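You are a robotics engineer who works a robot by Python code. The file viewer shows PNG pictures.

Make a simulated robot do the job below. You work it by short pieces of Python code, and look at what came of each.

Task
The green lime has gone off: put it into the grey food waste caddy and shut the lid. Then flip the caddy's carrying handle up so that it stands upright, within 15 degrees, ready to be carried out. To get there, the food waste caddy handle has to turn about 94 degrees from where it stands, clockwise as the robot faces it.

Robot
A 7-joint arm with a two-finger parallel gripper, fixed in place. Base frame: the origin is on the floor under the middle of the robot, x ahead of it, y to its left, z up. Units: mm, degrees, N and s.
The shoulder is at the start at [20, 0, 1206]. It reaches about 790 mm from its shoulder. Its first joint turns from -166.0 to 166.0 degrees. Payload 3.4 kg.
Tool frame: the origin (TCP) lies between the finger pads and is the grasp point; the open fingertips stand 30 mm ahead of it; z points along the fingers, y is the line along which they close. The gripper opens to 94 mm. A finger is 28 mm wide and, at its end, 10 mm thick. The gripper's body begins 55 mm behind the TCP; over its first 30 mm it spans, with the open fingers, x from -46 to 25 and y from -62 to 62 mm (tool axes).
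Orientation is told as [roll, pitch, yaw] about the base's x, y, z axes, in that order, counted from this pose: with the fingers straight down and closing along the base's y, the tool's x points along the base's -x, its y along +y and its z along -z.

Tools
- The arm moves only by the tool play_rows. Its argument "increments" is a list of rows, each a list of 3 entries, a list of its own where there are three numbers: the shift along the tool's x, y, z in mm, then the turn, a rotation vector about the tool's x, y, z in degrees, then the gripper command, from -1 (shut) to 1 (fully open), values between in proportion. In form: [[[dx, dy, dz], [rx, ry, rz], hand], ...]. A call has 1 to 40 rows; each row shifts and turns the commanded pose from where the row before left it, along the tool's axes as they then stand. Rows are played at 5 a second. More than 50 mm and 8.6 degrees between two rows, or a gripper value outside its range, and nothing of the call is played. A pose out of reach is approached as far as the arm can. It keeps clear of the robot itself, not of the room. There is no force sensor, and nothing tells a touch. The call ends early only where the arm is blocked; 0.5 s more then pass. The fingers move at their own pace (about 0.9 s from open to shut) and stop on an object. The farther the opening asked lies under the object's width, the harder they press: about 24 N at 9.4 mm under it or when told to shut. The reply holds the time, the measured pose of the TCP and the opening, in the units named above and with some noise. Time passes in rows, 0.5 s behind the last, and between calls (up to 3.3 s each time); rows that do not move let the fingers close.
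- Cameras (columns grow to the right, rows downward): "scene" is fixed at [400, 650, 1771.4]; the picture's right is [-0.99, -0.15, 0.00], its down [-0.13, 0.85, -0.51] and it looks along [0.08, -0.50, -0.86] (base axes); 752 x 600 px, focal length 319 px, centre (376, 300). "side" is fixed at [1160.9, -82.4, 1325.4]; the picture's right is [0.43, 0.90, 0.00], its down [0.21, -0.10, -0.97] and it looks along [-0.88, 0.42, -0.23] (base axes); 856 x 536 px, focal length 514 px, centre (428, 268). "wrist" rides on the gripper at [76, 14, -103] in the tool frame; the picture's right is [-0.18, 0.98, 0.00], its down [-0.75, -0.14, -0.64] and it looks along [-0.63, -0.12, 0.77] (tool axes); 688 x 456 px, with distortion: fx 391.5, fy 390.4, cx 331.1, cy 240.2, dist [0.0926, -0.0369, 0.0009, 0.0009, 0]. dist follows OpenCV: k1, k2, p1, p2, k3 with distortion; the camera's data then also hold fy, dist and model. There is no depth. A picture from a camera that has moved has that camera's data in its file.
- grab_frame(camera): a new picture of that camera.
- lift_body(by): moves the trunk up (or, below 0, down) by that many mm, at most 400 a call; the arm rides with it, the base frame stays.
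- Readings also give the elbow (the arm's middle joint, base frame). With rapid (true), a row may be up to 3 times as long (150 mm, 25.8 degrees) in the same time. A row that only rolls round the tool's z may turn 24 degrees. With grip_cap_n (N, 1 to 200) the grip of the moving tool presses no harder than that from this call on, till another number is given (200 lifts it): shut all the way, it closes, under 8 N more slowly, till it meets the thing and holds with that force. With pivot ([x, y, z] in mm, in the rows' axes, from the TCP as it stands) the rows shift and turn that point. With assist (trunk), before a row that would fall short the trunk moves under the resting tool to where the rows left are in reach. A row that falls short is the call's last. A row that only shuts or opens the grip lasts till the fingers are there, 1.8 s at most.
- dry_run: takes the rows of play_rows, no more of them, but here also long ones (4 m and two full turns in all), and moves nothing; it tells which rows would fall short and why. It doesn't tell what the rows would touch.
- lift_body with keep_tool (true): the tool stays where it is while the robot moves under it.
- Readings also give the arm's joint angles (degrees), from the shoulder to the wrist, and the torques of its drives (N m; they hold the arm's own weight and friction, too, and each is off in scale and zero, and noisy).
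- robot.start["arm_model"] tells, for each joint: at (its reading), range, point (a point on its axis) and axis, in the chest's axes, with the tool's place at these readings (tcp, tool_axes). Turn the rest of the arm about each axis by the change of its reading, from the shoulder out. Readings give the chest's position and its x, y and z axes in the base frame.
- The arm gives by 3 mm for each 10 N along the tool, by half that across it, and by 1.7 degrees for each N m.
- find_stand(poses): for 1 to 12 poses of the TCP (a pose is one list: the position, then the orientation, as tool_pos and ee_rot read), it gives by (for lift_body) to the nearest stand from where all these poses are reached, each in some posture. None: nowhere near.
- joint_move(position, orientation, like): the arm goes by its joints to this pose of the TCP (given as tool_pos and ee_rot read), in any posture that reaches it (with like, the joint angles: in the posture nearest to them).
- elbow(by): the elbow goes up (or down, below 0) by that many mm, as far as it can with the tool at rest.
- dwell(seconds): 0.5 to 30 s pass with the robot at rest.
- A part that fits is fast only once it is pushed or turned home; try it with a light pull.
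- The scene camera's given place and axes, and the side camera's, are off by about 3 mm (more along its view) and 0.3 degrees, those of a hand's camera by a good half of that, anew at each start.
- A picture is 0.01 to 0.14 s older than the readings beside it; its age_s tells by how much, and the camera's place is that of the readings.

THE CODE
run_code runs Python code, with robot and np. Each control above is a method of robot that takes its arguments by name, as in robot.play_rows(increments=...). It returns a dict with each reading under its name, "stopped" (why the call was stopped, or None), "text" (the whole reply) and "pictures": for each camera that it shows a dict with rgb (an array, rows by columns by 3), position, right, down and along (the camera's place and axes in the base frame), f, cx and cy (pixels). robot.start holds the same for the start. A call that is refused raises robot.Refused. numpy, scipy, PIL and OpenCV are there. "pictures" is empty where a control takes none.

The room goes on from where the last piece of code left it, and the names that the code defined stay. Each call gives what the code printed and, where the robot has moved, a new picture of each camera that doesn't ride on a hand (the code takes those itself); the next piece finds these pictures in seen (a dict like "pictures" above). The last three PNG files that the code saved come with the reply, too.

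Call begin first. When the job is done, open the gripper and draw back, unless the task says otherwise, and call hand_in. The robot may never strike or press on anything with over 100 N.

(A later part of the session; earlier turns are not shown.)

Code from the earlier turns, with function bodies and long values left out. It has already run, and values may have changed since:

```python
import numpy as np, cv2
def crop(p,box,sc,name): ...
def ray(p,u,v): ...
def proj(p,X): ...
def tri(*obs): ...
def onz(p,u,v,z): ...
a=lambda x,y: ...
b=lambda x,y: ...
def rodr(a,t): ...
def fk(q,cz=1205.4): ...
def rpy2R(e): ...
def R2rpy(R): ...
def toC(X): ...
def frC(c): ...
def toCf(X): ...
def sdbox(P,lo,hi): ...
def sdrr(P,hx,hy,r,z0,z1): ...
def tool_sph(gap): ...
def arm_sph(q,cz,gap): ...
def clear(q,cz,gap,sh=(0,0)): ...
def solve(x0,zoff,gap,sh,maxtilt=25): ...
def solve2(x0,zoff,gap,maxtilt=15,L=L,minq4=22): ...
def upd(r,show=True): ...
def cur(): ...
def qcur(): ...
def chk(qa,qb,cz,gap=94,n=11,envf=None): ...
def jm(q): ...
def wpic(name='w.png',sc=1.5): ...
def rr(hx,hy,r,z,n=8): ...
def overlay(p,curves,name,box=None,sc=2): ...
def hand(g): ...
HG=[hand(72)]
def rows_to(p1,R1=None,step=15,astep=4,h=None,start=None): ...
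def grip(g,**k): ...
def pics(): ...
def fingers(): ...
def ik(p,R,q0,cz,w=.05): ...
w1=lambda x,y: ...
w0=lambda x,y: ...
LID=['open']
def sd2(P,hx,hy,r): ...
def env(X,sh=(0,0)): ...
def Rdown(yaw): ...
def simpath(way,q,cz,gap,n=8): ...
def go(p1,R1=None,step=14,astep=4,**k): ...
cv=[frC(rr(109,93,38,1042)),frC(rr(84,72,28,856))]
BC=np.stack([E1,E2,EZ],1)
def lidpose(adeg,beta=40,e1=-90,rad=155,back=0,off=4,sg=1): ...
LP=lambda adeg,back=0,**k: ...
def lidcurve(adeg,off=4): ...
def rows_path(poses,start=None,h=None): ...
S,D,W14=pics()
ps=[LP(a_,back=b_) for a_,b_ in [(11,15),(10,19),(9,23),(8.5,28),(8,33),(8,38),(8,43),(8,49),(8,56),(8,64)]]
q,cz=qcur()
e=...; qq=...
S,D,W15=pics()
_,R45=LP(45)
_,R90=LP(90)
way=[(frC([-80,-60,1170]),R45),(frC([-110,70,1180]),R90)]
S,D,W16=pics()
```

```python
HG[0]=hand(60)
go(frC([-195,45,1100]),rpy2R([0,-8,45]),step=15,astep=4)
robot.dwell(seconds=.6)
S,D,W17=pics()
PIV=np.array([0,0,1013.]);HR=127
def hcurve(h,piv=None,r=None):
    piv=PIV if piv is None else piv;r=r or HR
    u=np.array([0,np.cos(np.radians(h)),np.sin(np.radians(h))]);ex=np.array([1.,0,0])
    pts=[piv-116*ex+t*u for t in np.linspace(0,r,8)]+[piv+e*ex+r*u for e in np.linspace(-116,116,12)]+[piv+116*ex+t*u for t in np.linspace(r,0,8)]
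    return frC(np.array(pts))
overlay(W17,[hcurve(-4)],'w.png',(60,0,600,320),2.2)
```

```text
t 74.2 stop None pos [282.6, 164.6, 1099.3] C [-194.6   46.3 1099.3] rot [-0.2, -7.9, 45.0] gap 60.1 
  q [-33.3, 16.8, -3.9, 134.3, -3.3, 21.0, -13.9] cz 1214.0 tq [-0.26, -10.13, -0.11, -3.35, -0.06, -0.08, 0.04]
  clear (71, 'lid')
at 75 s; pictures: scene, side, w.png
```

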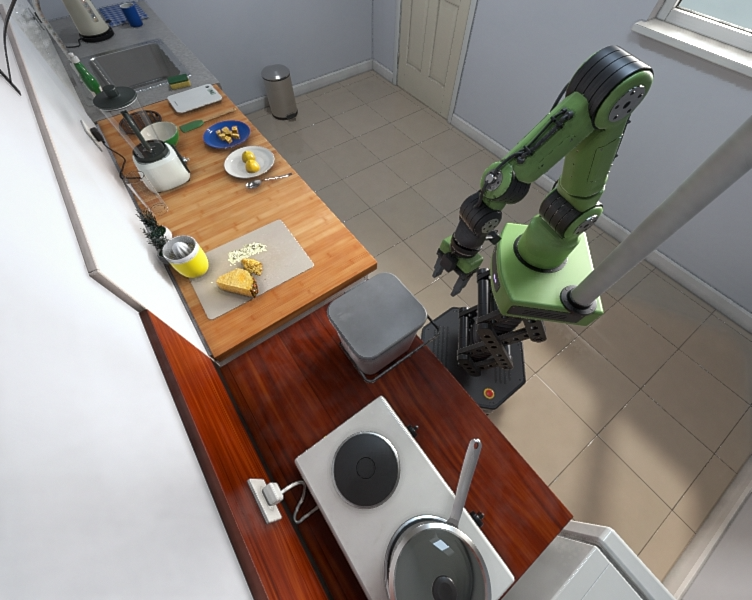

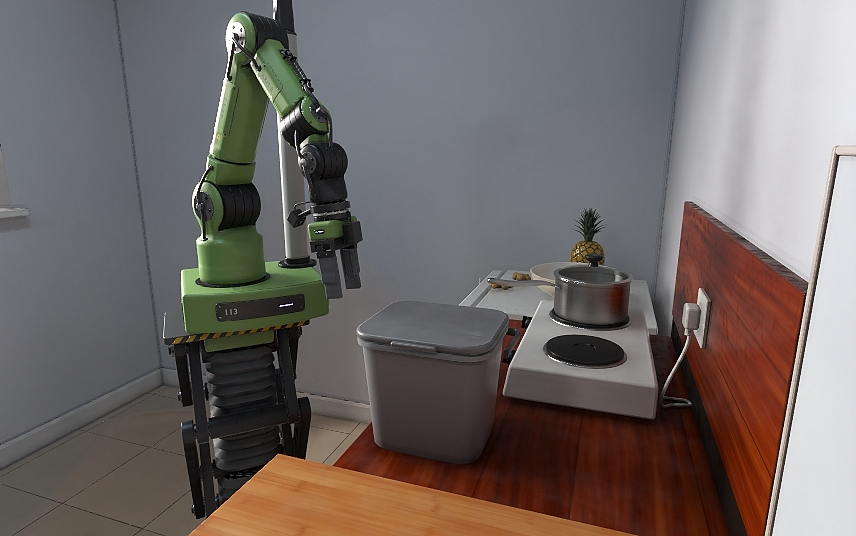

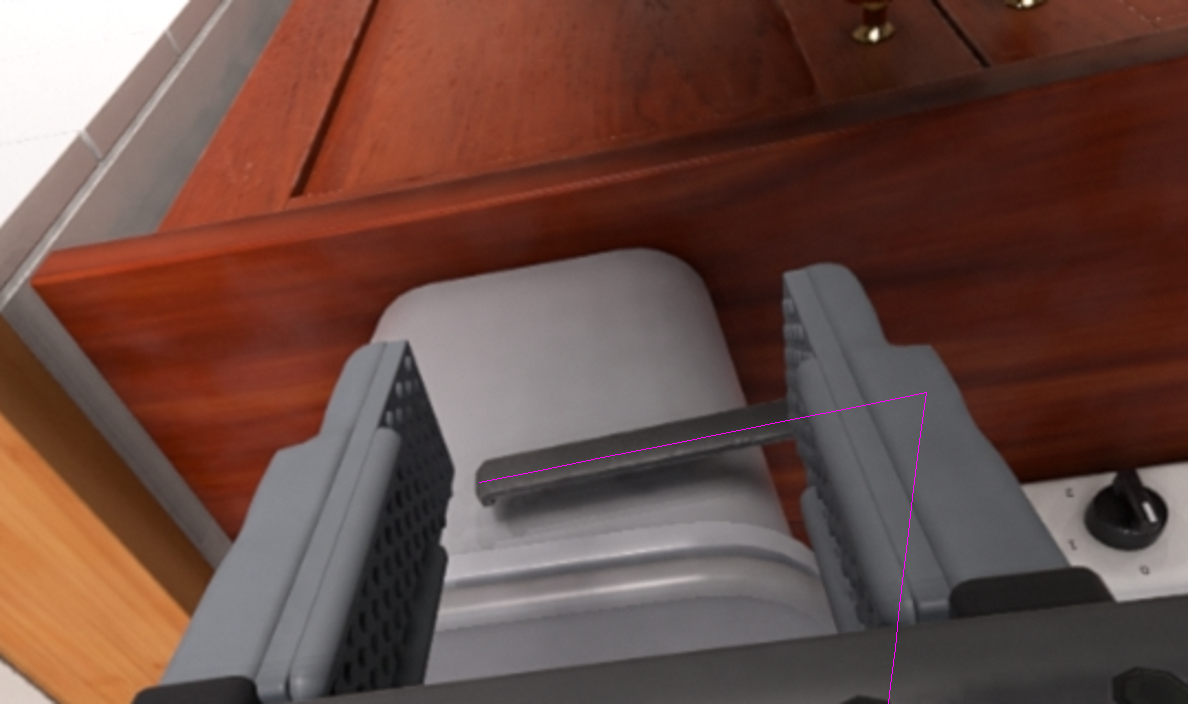

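```python
PIV=np.array([0,2,1013.]);HR=125
def HP(h,psi,back=0,beta=70,e1=-45,dep=11):
    aa=np.radians(180-psi);bb=np.radians(beta);hh=np.radians(h)
    u=np.array([0,-np.cos(aa),np.sin(aa)]);n=np.array([0,np.sin(aa),np.cos(aa)]);ex=np.array([1.,0,0])
    z=np.cos(bb)*ex-np.sin(bb)*u;y=n;x=np.cross(y,z)
    bar=PIV+e1*ex+HR*np.array([0,np.cos(hh),np.sin(hh)])
    return frC(bar-(dep+back)*z),BC@np.stack([x,y,z],1)
q,cz=qcur()
for psi0,beta in ((30,70),(30,60),(40,65),(20,55)):
 for czz in (1150,1050):
  qq=q.copy();print(psi0,beta,czz)
  for pp in [(frC([-140,170,1130]),HP(0,70,beta=beta)[1]),HP(-4,psi0,60,beta),HP(-4,psi0,0,beta),HP(20,psi0+(90-psi0)*.25,0,beta),HP(45,psi0+(90-psi0)*.5,0,beta),HP(90,90,0,beta)]:
    qq,e=ik(*pp,qq,czz);print('   ',qq.round(),round(e,1),min((round(v.min()),k) for k,v in clear(qq,czz,36)[0].items() if k!='handle'))
```

```text
30 70 1150
    [-66.  13.  11. 121.  36.  33.   5.] 0.1 (82, 'lid')
    [-92.  57.  -9.  95.  65.  32.  -6.] 0.1 (50, 'lid')
    [-85.  60.  -9.  97.  60.  25.  -3.] 0.0 (11, 'body')
    [-78.  42.  -6. 103.  50.  25.  -6.] 0.0 (0, 'lid')
    [-67.  28.  -6. 105.  35.  28. -11.] 0.0 (16, 'lid')
    [-29.  22.  -3.  97. -10.  41. -11.] 0.1 (61, 'lid')
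30 70 1050
    [-68.   8.  12. 104.  49.  51. -13.] 0.1 (82, 'lid')
    [-92.  47.  -8.  89.  76.  36. -25.] 0.1 (50, 'lid')
    [-84.  47.  -7.  95.  69.  29. -19.] 0.0 (11, 'body')
    [-78.  33.  -5.  94.  61.  35. -24.] 0.0 (0, 'lid')
    [-67.  22.  -4.  91.  48.  44. -28.] 0.0 (16, 'lid')
    [-16.  19.  19.  80.   4.  62. -17.] 0.1 (61, 'lid')
30 60 1150
    [-66.  10.  14. 130.  36.  19.  10.] 0.1 (82, 'lid')
    [-90.  53.  -0. 109.  67.  17.   5.] 0.1 (46, 'lid')
    [-83.  57.  -3. 108.  63.  10.   4.] 0.0 (10, 'body')
    [-76.  40.  -0. 114.  52.  10.   0.] 0.0 (-1, 'lid')
    [-64.  25.  -1. 116.  35.  12.  -7.] 0.0 (16, 'lid')
    [-29.  18.  -6. 107. -14.  25. -12.] 0.1 (60, 'lid')
30 60 1050
    [-61.   2.  19. 114.  43.  38.  -6.] 0.1 (82, 'lid')
    [-87.  40.   5. 106.  77.  22. -12.] 0.0 (46, 'lid')
    [-80.  43.   4. 107.  71.  14. -11.] 0.0 (10, 'body')
    [-72.  28.   6. 106.  60.  20. -16.] 0.0 (-1, 'lid')
    [-61.  16.   4. 103.  43.  29. -20.] 0.0 (16, 'lid')
    [-21.  13.   4.  92. -13.  46.  -9.] 0.1 (60, 'lid')
40 65 1150
    [-66.  12.  13. 125.  36.  26.   7.] 0.1 (82, 'lid')
    [-85.  46.   1. 107.  61.  22.   2.] 0.0 (41, 'lid')
    [-78.  51.  -1. 107.  56.  14.   2.] 0.0 (9, 'body')
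    [-71.  36.   1. 110.  46.  16.  -2.] 0.0 (-4, 'lid')
    [-60.  24.   0. 111.  31.  21.  -8.] 0.0 (18, 'lid')
    [-27.  20.  -2. 102. -11.  34. -12.] 0.1 (60, 'lid')
40 65 1050
    [-64.   5.  16. 109.  46.  44.  -9.] 0.1 (82, 'lid')
    [-83.  35.   5. 101.  71.  29. -16.] 0.0 (41, 'lid')
    [-76.  39.   4. 103.  64.  22. -13.] 0.0 (9, 'body')
    [-69.  27.   5. 101.  55.  29. -18.] 0.0 (-4, 'lid')
    [-58.  17.   5.  97.  40.  38. -22.] 0.0 (18, 'lid')
    [-17.  16.  13.  86.  -6.  54. -11.] 0.1 (60, 'lid')
20 55 1150
    [-66.  10.  15. 134.  37.  12.  13.] 0.1 (81, 'lid')
    [-94.  61.  -2. 111.  73.  14.   7.] 0.1 (50, 'lid')
    [-87.  64.  -5. 109.  70.   6.   6.] 0.0 (11, 'rim')
    [-80.  43.  -2. 117.  58.   3.   3.] 0.0 (3, 'lid')
    [-68.  26.  -2. 121.  39.   4.  -4.] 0.0 (14, 'lid')
    [-30.  17. -10. 112. -17.  17. -13.] 0.1 (60, 'lid')
20 55 1050
    [-58.  -0.  22. 119.  41.  32.  -2.] 0.1 (81, 'lid')
    [-90.  46.   5. 112.  82.  16.  -8.] 0.1 (50, 'lid')
    [-83.  48.   2. 111.  77.   8.  -8.] 0.0 (11, 'rim')
    [-75.  30.   5. 112.  65.  12. -14.] 0.0 (3, 'lid')
    [-64.  15.   4. 109.  45.  20. -19.] 0.0 (14, 'lid')
    [-25.  11.  -3.  97. -17.  38.  -8.] 0.1 (60, 'lid')
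at 75 s; pictures: none, as the robot has not moved
```

```python
q,cz=qcur()
for beta,e1,dep,psi0 in ((50,-108,10,10),(60,-105,11,10),(60,-105,11,20),(70,-100,12,15)):
 for czz in (1200,1100):
  qq=q.copy();o=[];qs=[]
  for h in (-4,5,15,25,35,50,70,90):
    psi=max(h,psi0+(h+4)*.55)
    qq,e=ik(*HP(h,psi,0,beta,e1,dep),qq,czz);qs.append(qq.round());o.append((round(e),min(round(v.min()) for k,v in clear(qq,czz,20)[0].items() if k!='handle')))
  print(beta,psi0,czz,o,qs[0],qs[-1])
```

```text
50 10 1200 [(0, 24), (0, 16), (0, 12), (0, 14), (0, 11), (0, 25), (0, 48), (0, 60)] [-104.   80.  -15.  120.   63.    7.   27.] [-38.  16. -28. 135. -27.  -5. -25.]
50 10 1100 [(0, 24), (0, 16), (0, 12), (0, 14), (0, 11), (0, 25), (0, 48), (0, 60)] [-103.   61.  -15.  130.   67.    6.   18.] [-58.   3. -45. 123. -23.  17. -17.]
60 10 1200 [(0, 25), (0, 17), (0, 12), (0, 15), (0, 12), (0, 26), (0, 49), (0, 60)] [-102.   79.  -17.  110.   61.   19.   17.] [-43.  17. -29. 126. -22.  11. -19.]
60 10 1100 [(0, 25), (0, 17), (0, 12), (0, 15), (0, 12), (0, 26), (0, 49), (0, 60)] [-102.   61.  -17.  119.   66.   18.    7.] [-53.   7. -39. 113. -22.  32. -13.]
60 20 1200 [(0, 25), (0, 16), (0, 11), (0, 11), (0, 14), (0, 26), (0, 49), (0, 60)] [-99.  71. -14. 116.  58.  14.  21.] [-41.  17. -27. 126. -21.  11. -19.]
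60 20 1100 [(0, 25), (0, 16), (0, 11), (0, 11), (0, 14), (0, 26), (0, 49), (0, 60)] [-98.  53. -13. 122.  63.  16.   9.] [-50.   7. -35. 113. -21.  32. -13.]
70 15 1200 [(0, 23), (0, 15), (0, 10), (0, 13), (0, 12), (0, 27), (0, 50), (0, 62)] [-100.   76.  -19.  102.   57.   30.   10.] [-43.  20. -26. 116. -19.  26. -14.]
70 15 1100 [(0, 23), (0, 15), (0, 10), (0, 13), (0, 12), (0, 27), (0, 50), (0, 62)] [-100.   60.  -20.  109.   63.   30.   -1.] [-45.  12. -29. 102. -22.  47.  -9.]
at 75 s; pictures: none, as the robot has not moved
```

```python
H2=lambda h,psi,back=0,**k: HP(h,psi,back,60,-105,11)
HG[0]=hand(36)
go(frC([-175,150,1110]),H2(0,70)[1],step=18,astep=5)
upd(robot.lift_body(by=-90,keep_tool=True))
p1,R1=H2(-4,18,50)
simpath([(p1,R1)],*qcur(),36)
rows=rows_to(p1,R1,step=12,astep=4)
dr=robot.dry_run(increments=rows)['text'];print(dr)
if dr.startswith('every row'):
    go(p1,R1,step=12,astep=4)
robot.dwell(seconds=.6)
S,D,W18=pics()
overlay(W18,[hcurve(-4)]+fingers(),'w.png',None,1.6);overlay(S,[hcurve(-4)],'a.png',(320,240,540,420),4.5)
```

```text
t 76.9 stop None pos [225.8, 252.3, 1108.9] C [-172.7  148.5 1108.9] rot [-22.9, -28.1, 56.1] gap 35.7 
  q [-68.6, 19.5, 10.9, 146.4, 35.3, -2.7, 24.4] cz 1213.1 tq [0.47, -9.23, -0.26, -1.87, 1.01, -0.4, -0.04]
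  clear (74, 'lid')
t 79.0 stop None pos [225.3, 251.8, 1110.5] C [-173.4  148.5 1110.5] rot [-22.9, -28.2, 56.1] gap 35.7 
  q [-66.6, 2.4, 11.3, 137.0, 34.1, 19.1, 9.9] cz 1120.5 tq [-0.15, -6.34, -0.15, -3.72, 0.88, -0.52, 0.03]
q [-95.  56.   6. 119.  80.  22.   9.] [((64, 'handle'), np.float64(0.0)), ((53, 'handle'), np.float64(0.0)), ((43, 'handle'), np.float64(0.0)), ((35, 'handle'), np.float64(0.0)), ((30, 'handle'), np.float64(0.0)), ((27, 'handle'), np.float64(0.0)), ((22, 'handle'), np.float64(0.0)), ((16, 'handle'), np.float64(0.0))]
would fall short: row 13 (row 13: the arm would meet the robot's body; short by 4.0 mm and 2.0 degrees; the last pose is in reach with the trunk moved by 50.0 mm; with assist the robot looks for a place from which the rows are in reach)
at 80 s; pictures: scene, side, w.png, a.png
```

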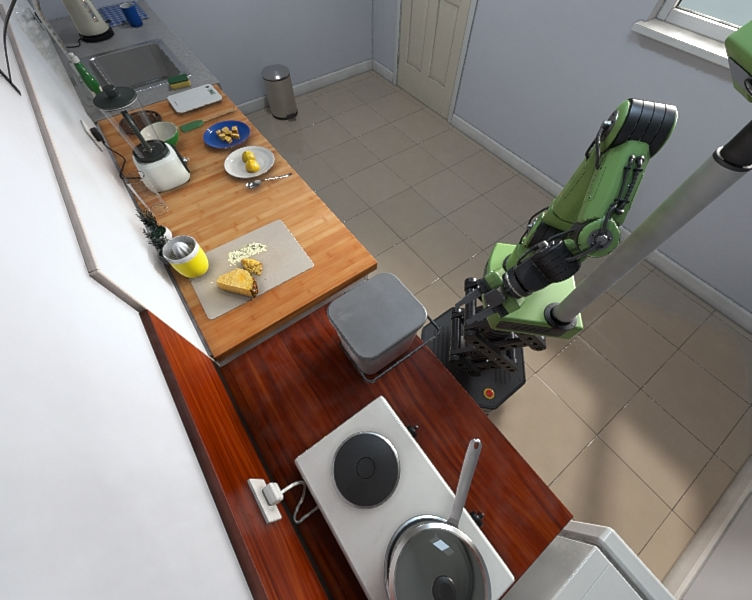

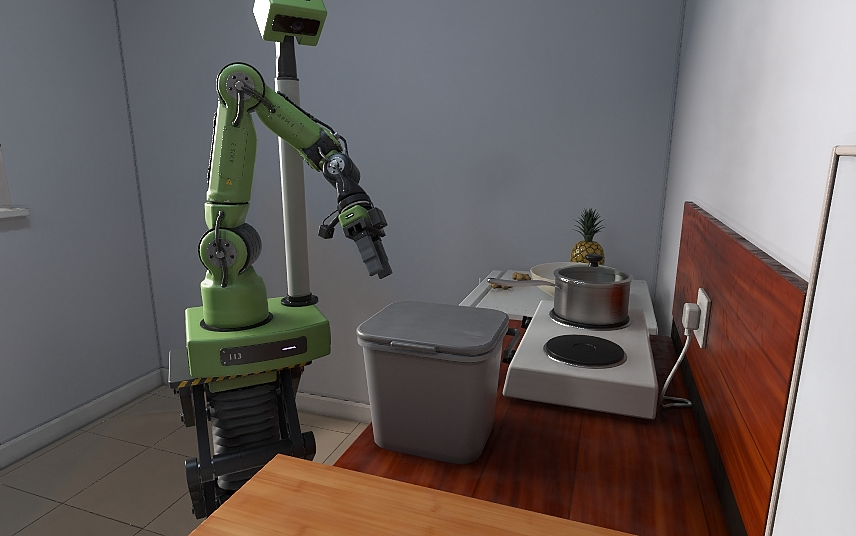

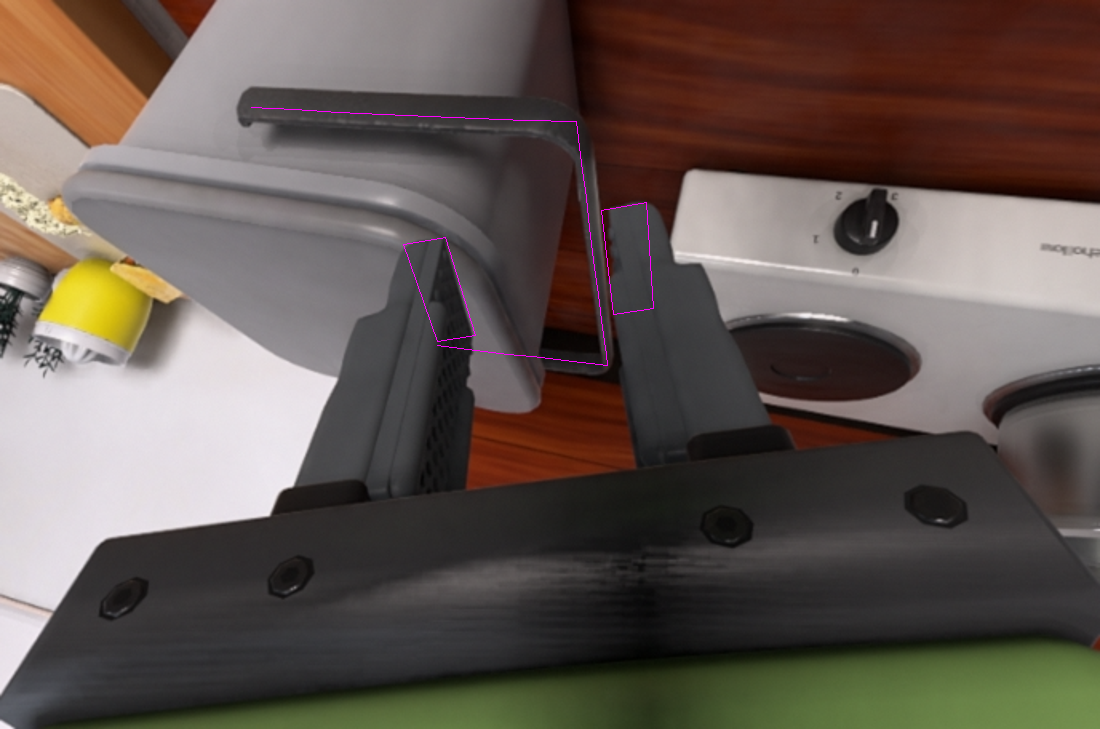

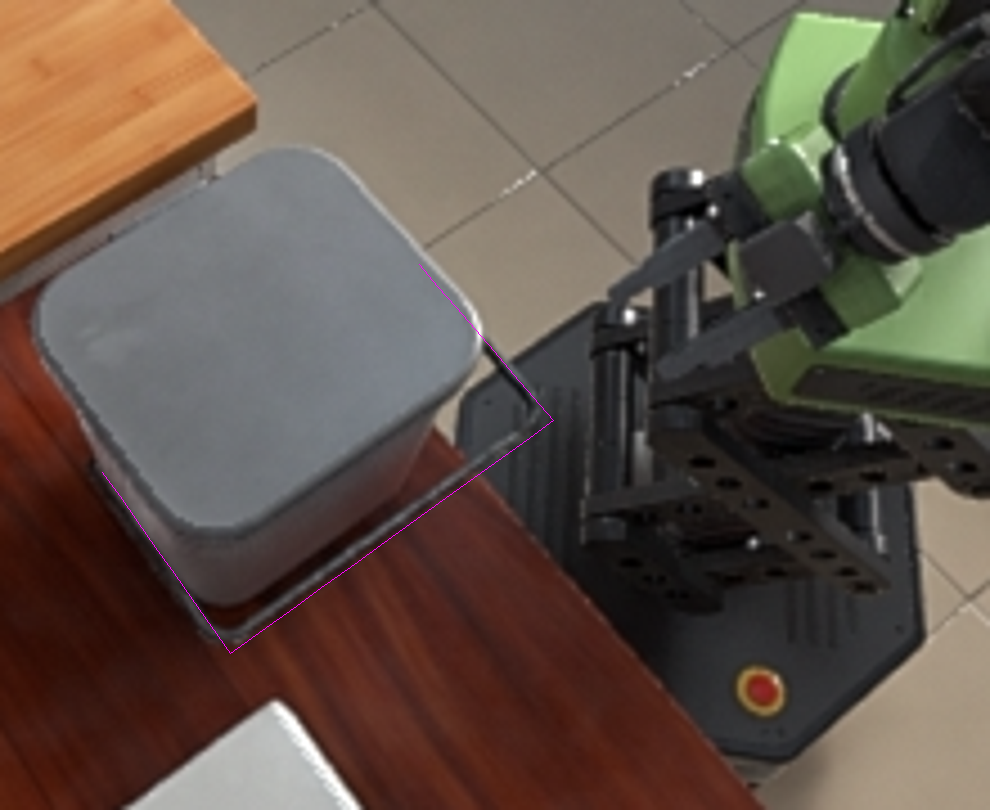

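```python
upd(robot.lift_body(by=45,keep_tool=True))
def plan(beta,e1,psi0,back=40):
    f=lambda h,psi,bk=0: HP(h,psi,bk,beta,e1,11)
    ps=[f(-4,psi0,back),f(-4,psi0,0)]+[f(h,max(h,psi0+(h+4)*.3)) for h in np.linspace(-4,90,20)[1:]]
    return ps
for beta,e1,psi0 in ((60,-105,18),(60,-102,24),(60,-100,28),(70,-98,25),(50,-104,24)):
    ps=plan(beta,e1,psi0)
    rows=rows_to(*ps[0],step=14,astep=5)+rows_path(ps[1:],start=ps[0])
    print(beta,e1,psi0,len(rows),robot.dry_run(increments=rows)['text'])
    qq,cz=qcur();o=[]
    for pp in ps[:12]:
        qq,e=ik(*pp,qq,cz);o.append(min(round(v.min()) for k,v in clear(qq,cz,22)[0].items() if k!='handle'))
    print(o)
```

```text
t 81.0 stop None pos [224.9, 252.0, 1108.1] C [-173.6  148.9 1108.1] rot [-22.9, -28.1, 56.1] gap 35.7 
  q [-67.1, 9.4, 11.7, 142.3, 34.0, 9.0, 16.7] cz 1164.5 tq [0.11, -8.16, -0.05, -3.44, 0.89, -0.34, -0.07]
60 -105 18 31 every row is in reach
[56, 24, 20, 16, 14, 11, 11, 16, 14, 12, 14, 19]
60 -102 24 30 every row is in reach
[52, 23, 18, 14, 11, 9, 8, 12, 13, 10, 13, 19]
60 -100 28 29 every row is in reach
[49, 22, 17, 13, 10, 8, 6, 10, 14, 11, 13, 18]
70 -98 25 30 every row is in reach
[49, 21, 16, 12, 9, 7, 7, 12, 12, 10, 13, 19]
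50 -104 24 30 every row is in reach
[53, 24, 18, 14, 11, 9, 7, 12, 13, 10, 13, 19]
at 81 s; pictures: scene, side
```

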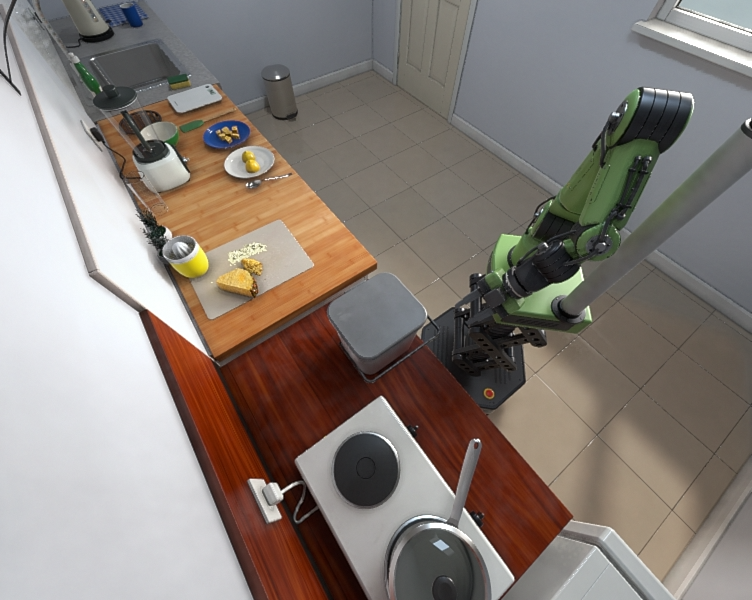

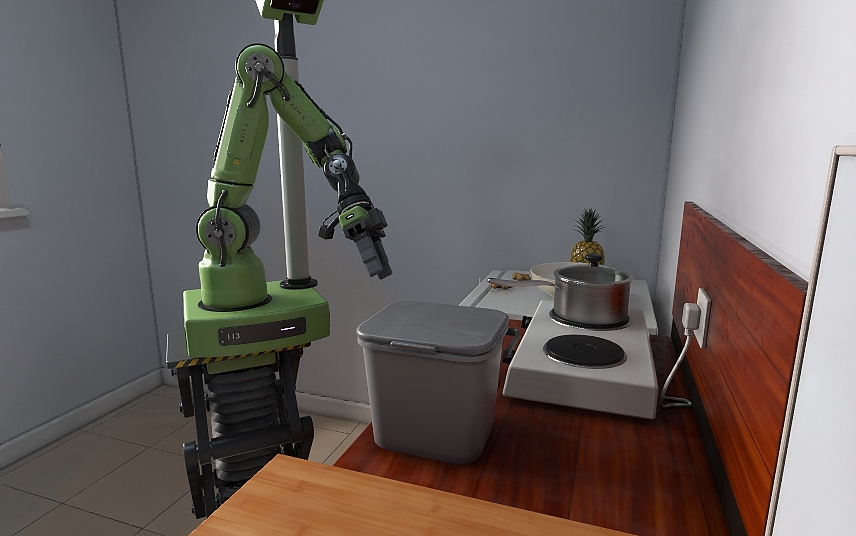

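```python
H2=lambda h,psi,back=0: HP(h,psi,back,60,-103,11)
go(*H2(-4,20,42),step=11,astep=4)
robot.dwell(seconds=.6)
S,D,W19=pics()
overlay(W19,[hcurve(-4)]+fingers(),'w.png',None,1.6);overlay(S,[hcurve(-4)],'a.png',(320,220,620,440),3.5)
```

```text
t 84.3 stop None pos [241.1, 297.0, 1020.4] C [-130.3  169.3 1020.4] rot [-72.4, -9.9, 73.2] gap 35.7 
  q [-91.4, 61.6, 7.9, 117.9, 79.0, 18.0, 15.6] cz 1165.6 tq [-0.28, -15.21, -1.22, -0.28, 2.16, 0.09, 0.01]
  clear (12, 'handle')
at 85 s; pictures: scene, side, w.png, a.png
```

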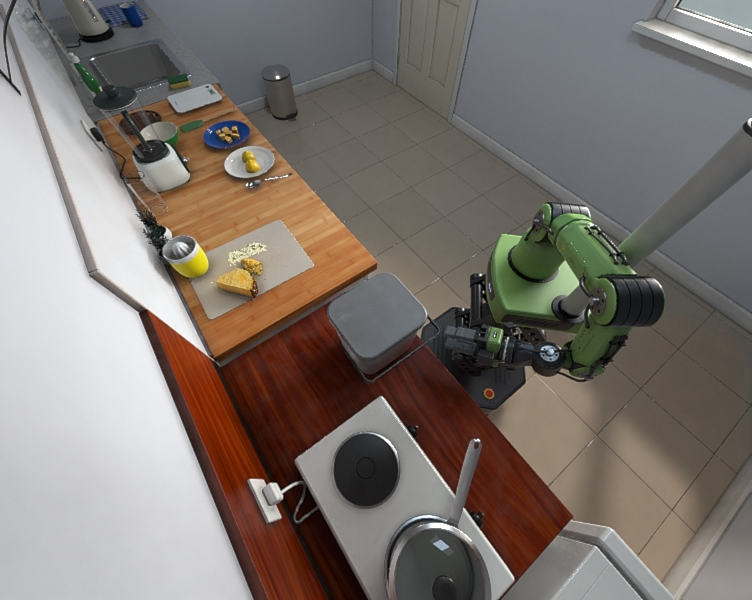

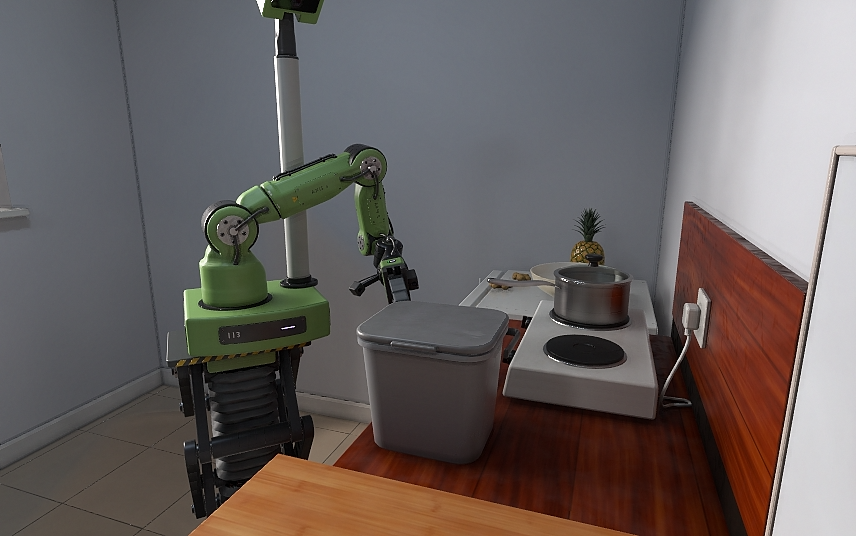

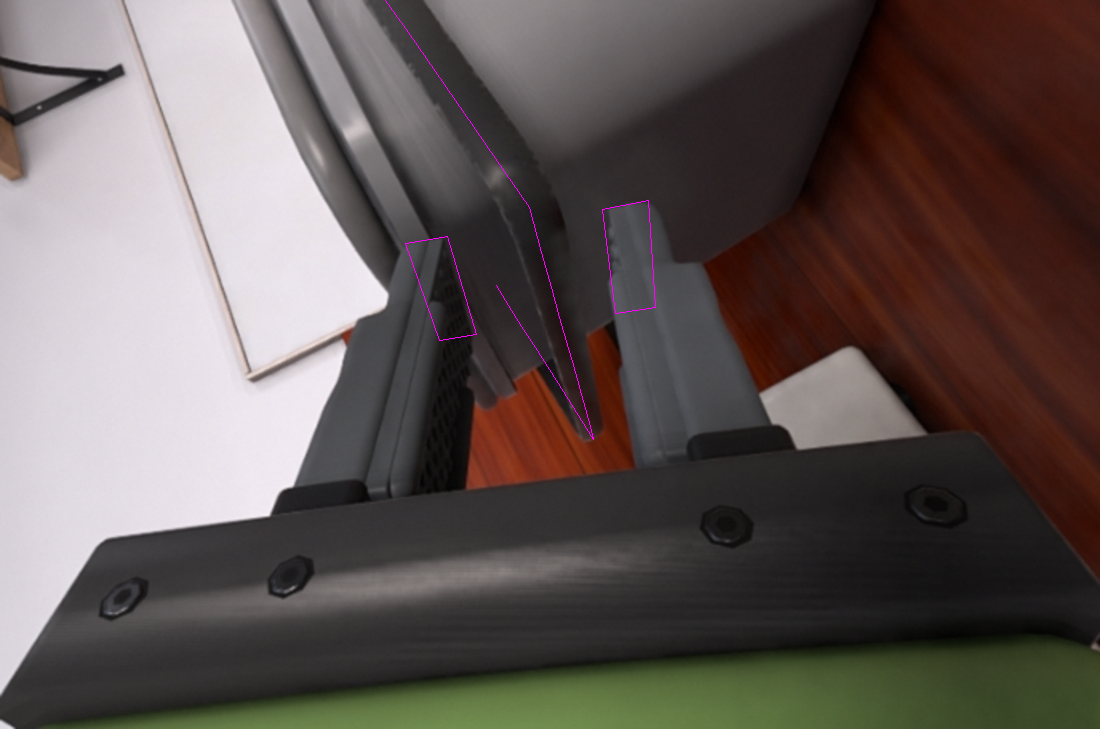

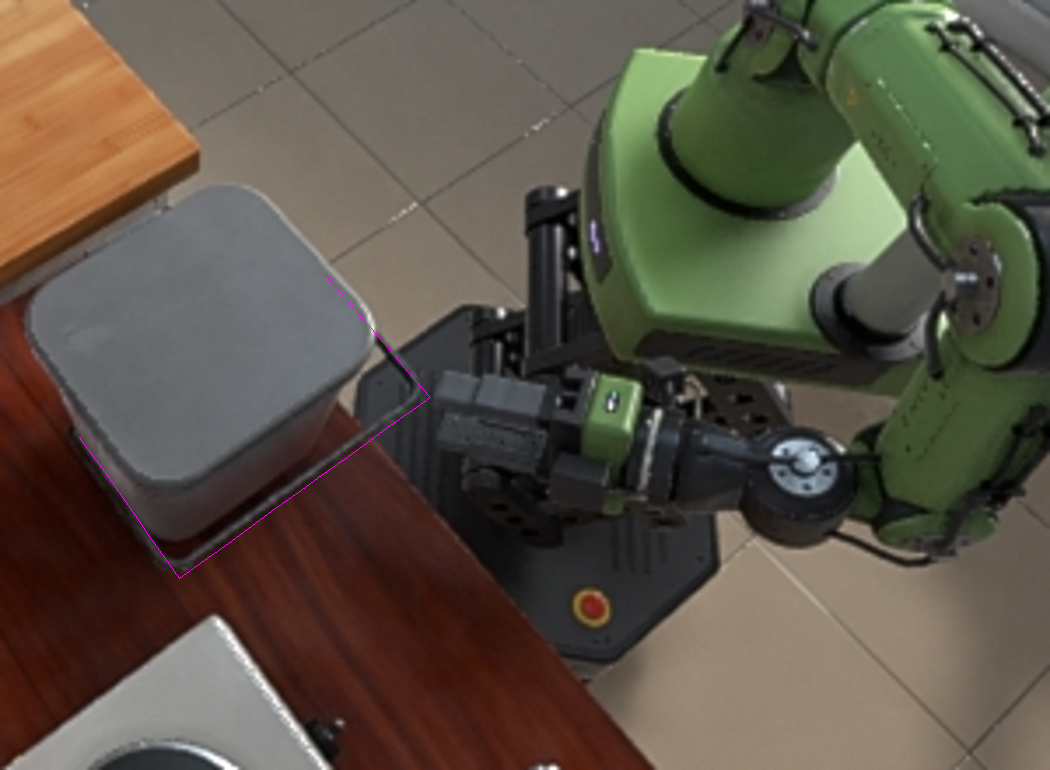

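```python
go(*H2(-4,20,0),step=8)
grip(26)
W20=wpic('a.png',1.3)
psif=lambda h:max(h,20+(h+4)*.15)
upd(robot.play_rows(increments=rows_path([H2(h,psif(h)) for h in np.linspace(-4,17,9)[1:]])))
S,D,W21=pics()
overlay(W21,[hcurve(15)]+fingers(),'w.png',None,1.4);overlay(D,[hcurve(15),cv[0]],'b.png',(320,200,580,480),3.5)
```

```text
t 86.6 stop None pos [281.5, 289.3, 1007.3] C [-107.2  135.3 1007.3] rot [-72.5, -10.0, 73.8] gap 35.7 
  q [-91.4, 63.6, -2.7, 118.3, 69.5, 12.0, 16.3] cz 1165.6 tq [0.19, -15.36, -1.81, 0.18, 2.05, 0.0, 0.03]
  clear (2, 'handle')
t 87.5 stop None pos [281.6, 289.4, 1007.0] C [-107.   135.3 1007. ] rot [-72.4, -9.9, 73.8] gap 25.6 
  q [-91.4, 63.6, -2.7, 118.2, 69.5, 12.0, 16.2] cz 1165.6 tq [0.01, -15.0, -2.03, -0.02, 2.11, 0.08, -0.02]
t 89.5 stop None pos [283.8, 282.5, 1054.6] C [-110.3  128.8 1054.6] rot [-70.2, -11.5, 73.0] gap 26.2 
  q [-90.5, 53.4, -2.7, 123.4, 68.6, 12.1, 13.2] cz 1164.5 tq [0.17, -13.91, -1.98, -0.58, 2.27, 0.09, -0.01]
at 89 s; pictures: scene, side, a.png, w.png, b.png
```

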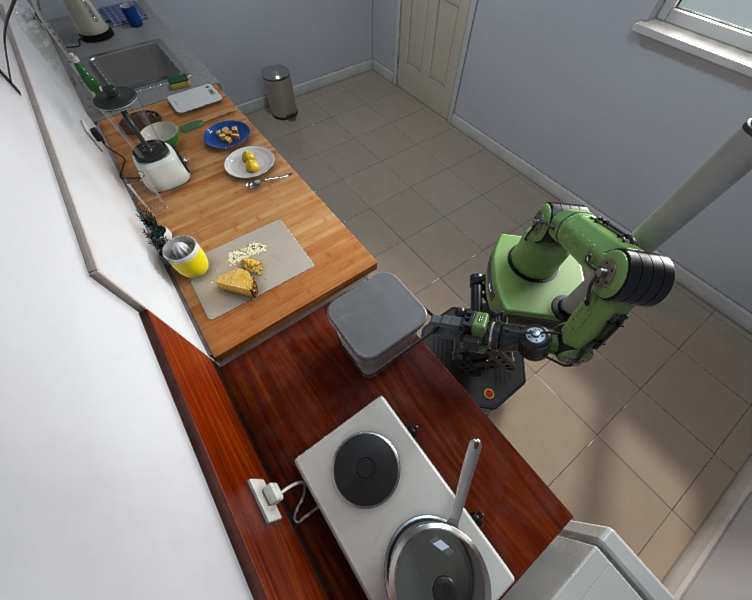

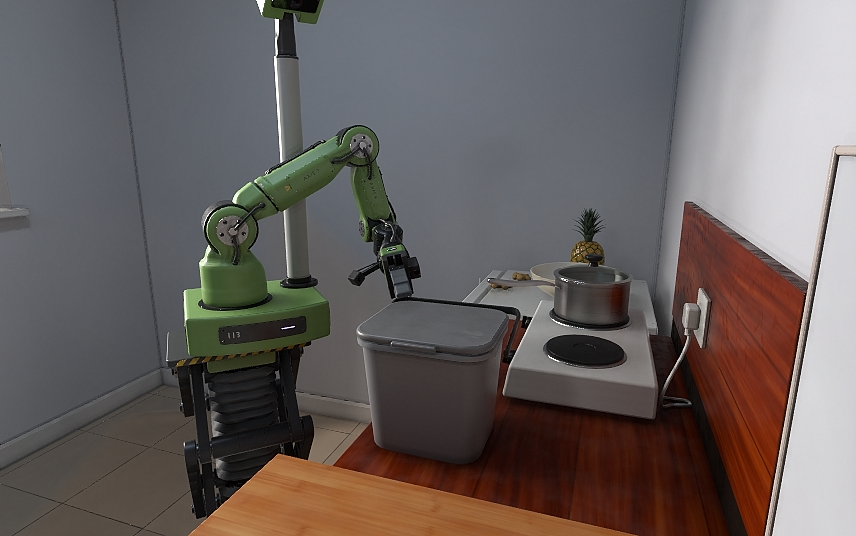

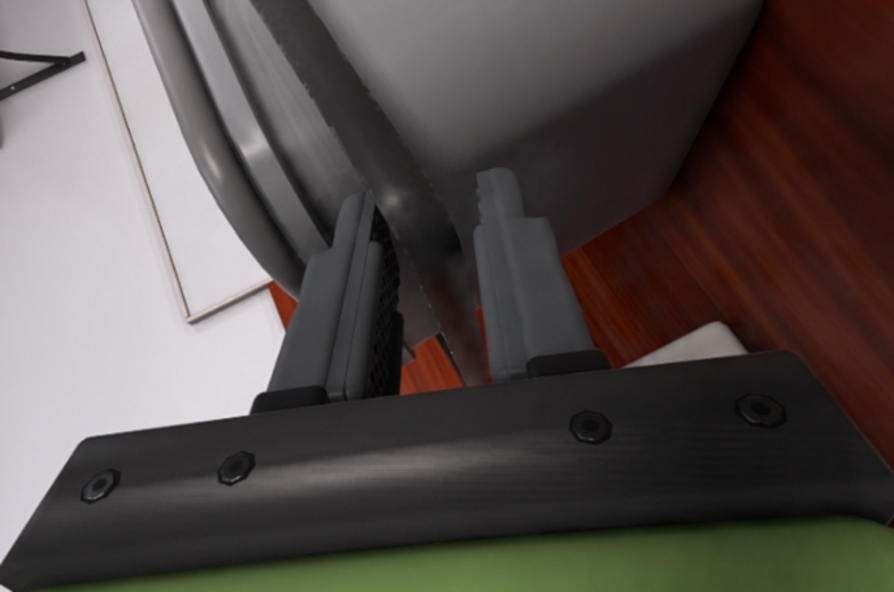

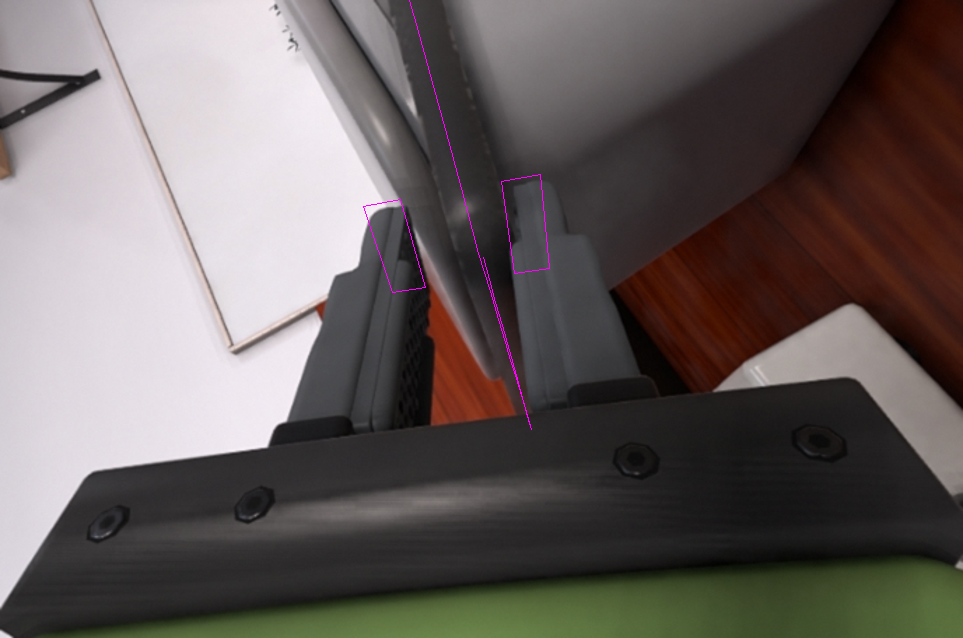

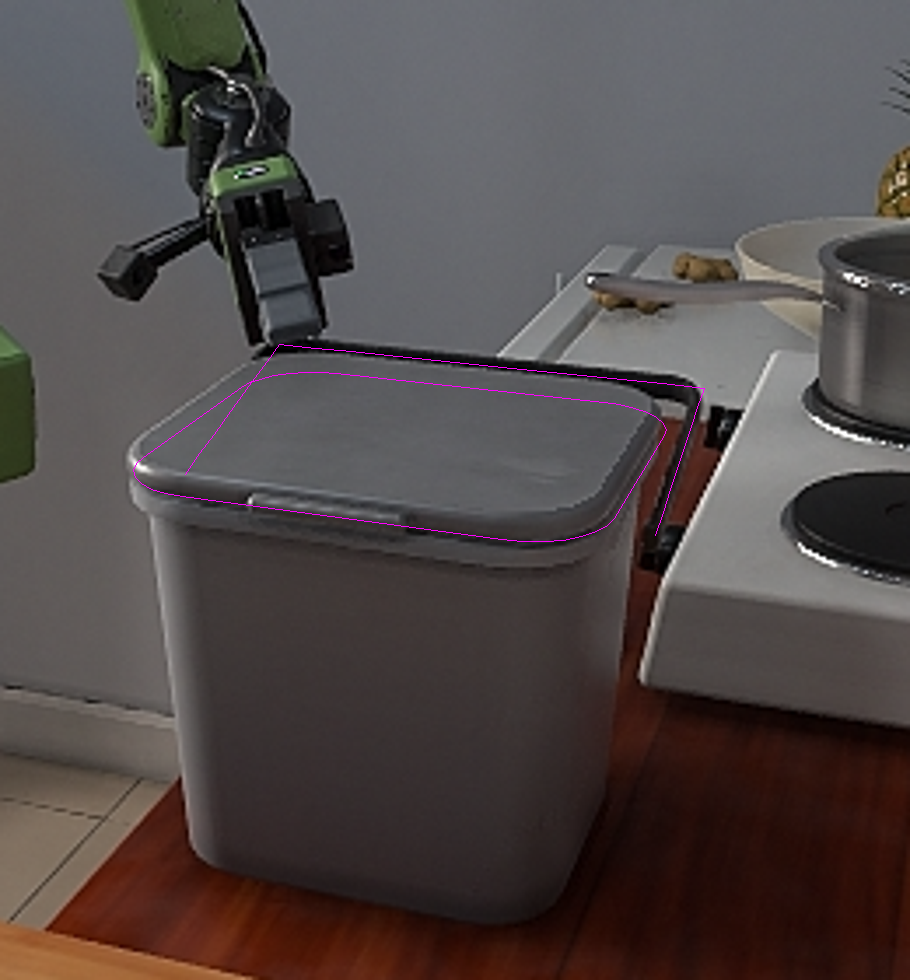

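```python
upd(robot.play_rows(increments=rows_path([H2(h,psif(h)) for h in np.linspace(17,58,17)[1:]])))
S,D,W22=pics()
overlay(W22,[hcurve(56)],'w.png',None,1.4);overlay(D,[hcurve(56),cv[0]],'b.png',(320,160,580,480),3.2)
```

```text
t 93.8 stop None pos [323.7, 245.4, 1125.8] C [-108.4   74.4 1125.8] rot [-35.4, -24.8, 62.1] gap 26.2 
  q [-65.4, 16.7, -2.5, 130.6, 35.5, 7.1, -3.5] cz 1164.5 tq [-0.08, -10.55, -0.3, -3.8, 1.21, -0.45, -0.05]
at 94 s; pictures: scene, side, w.png, b.png
```

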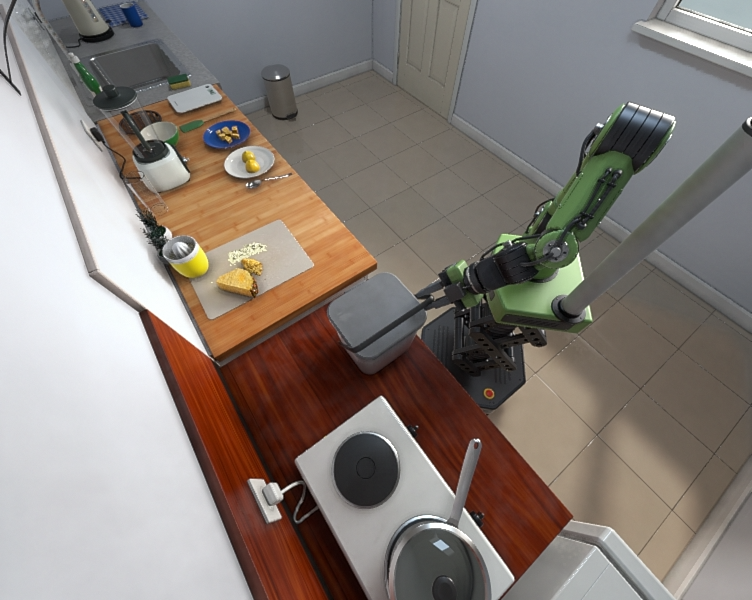

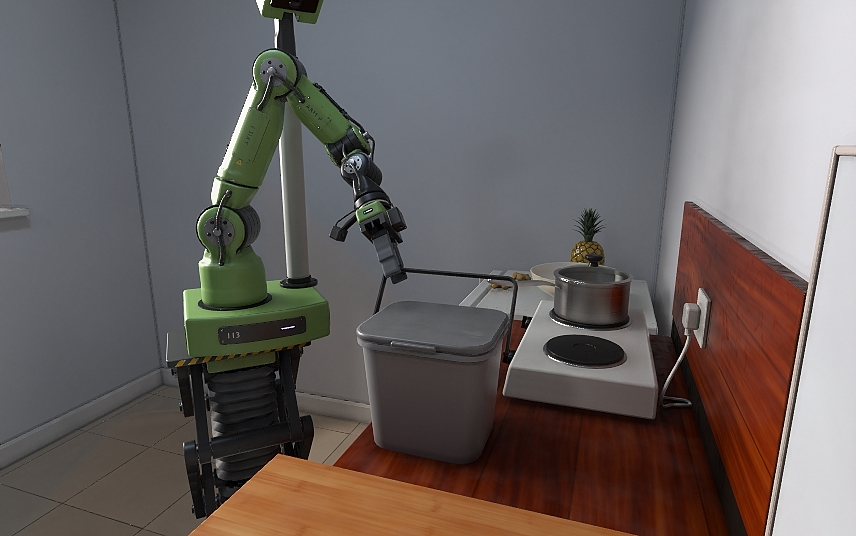

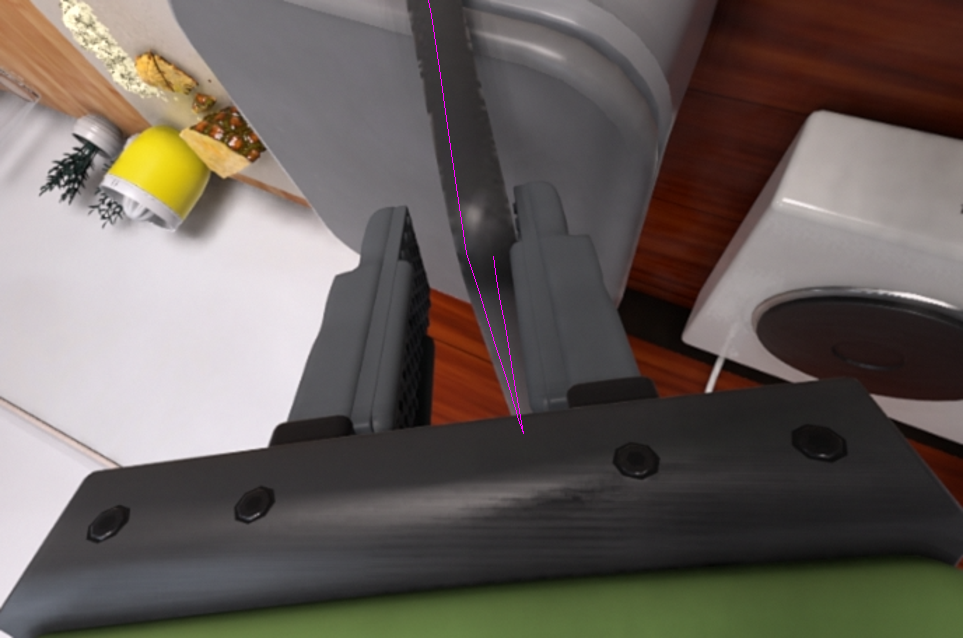

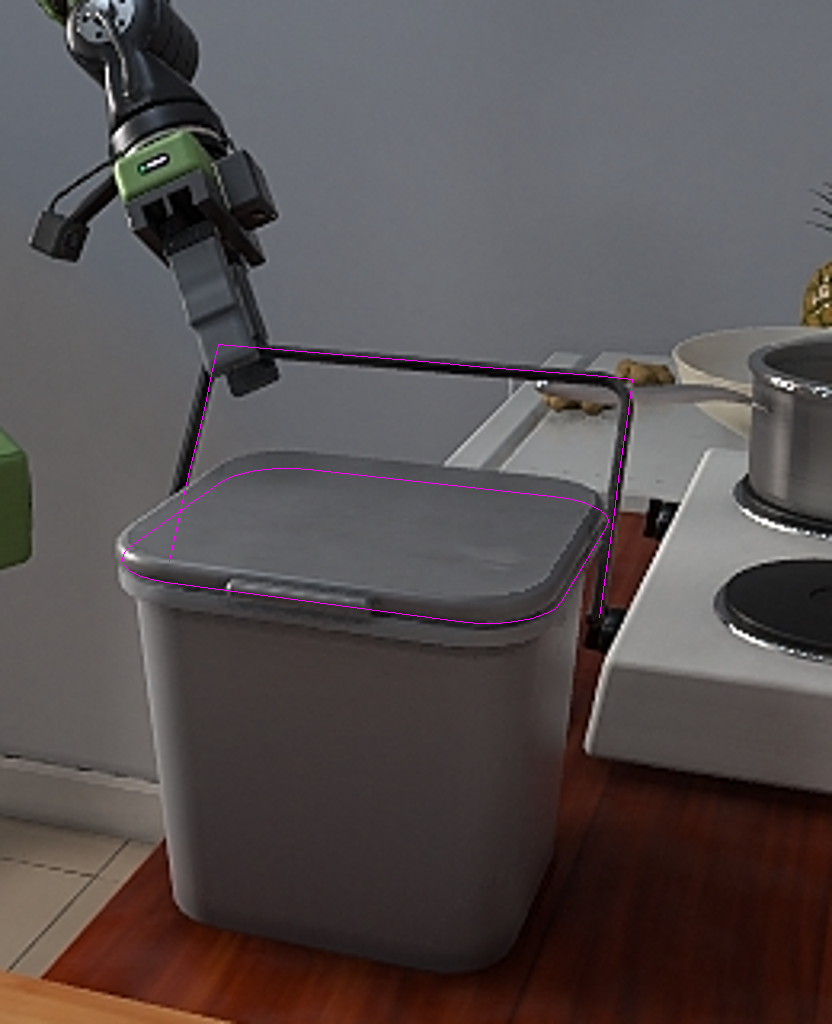

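```python
upd(robot.play_rows(increments=rows_path([H2(h,min(h,90)) for h in np.linspace(58,92,15)[1:]])))
robot.dwell(seconds=.5)
S,D,W23=pics()
overlay(W23,[hcurve(90)],'w.png',None,1.4);overlay(D,[hcurve(90),cv[0]],'b.png',(320,160,580,480),3.2)
```

```text
t 97.0 stop None pos [380.1, 190.2, 1148.4] C [-107.5   -4.5 1148.4] rot [-0.3, -29.9, 44.6] gap 26.2 
  q [-32.5, 11.5, -15.9, 121.6, -17.0, 18.9, -17.3] cz 1165.7 tq [-0.01, -9.27, -0.42, -4.87, -0.49, -0.52, -0.01]
at 98 s; pictures: scene, side, w.png, b.png
```

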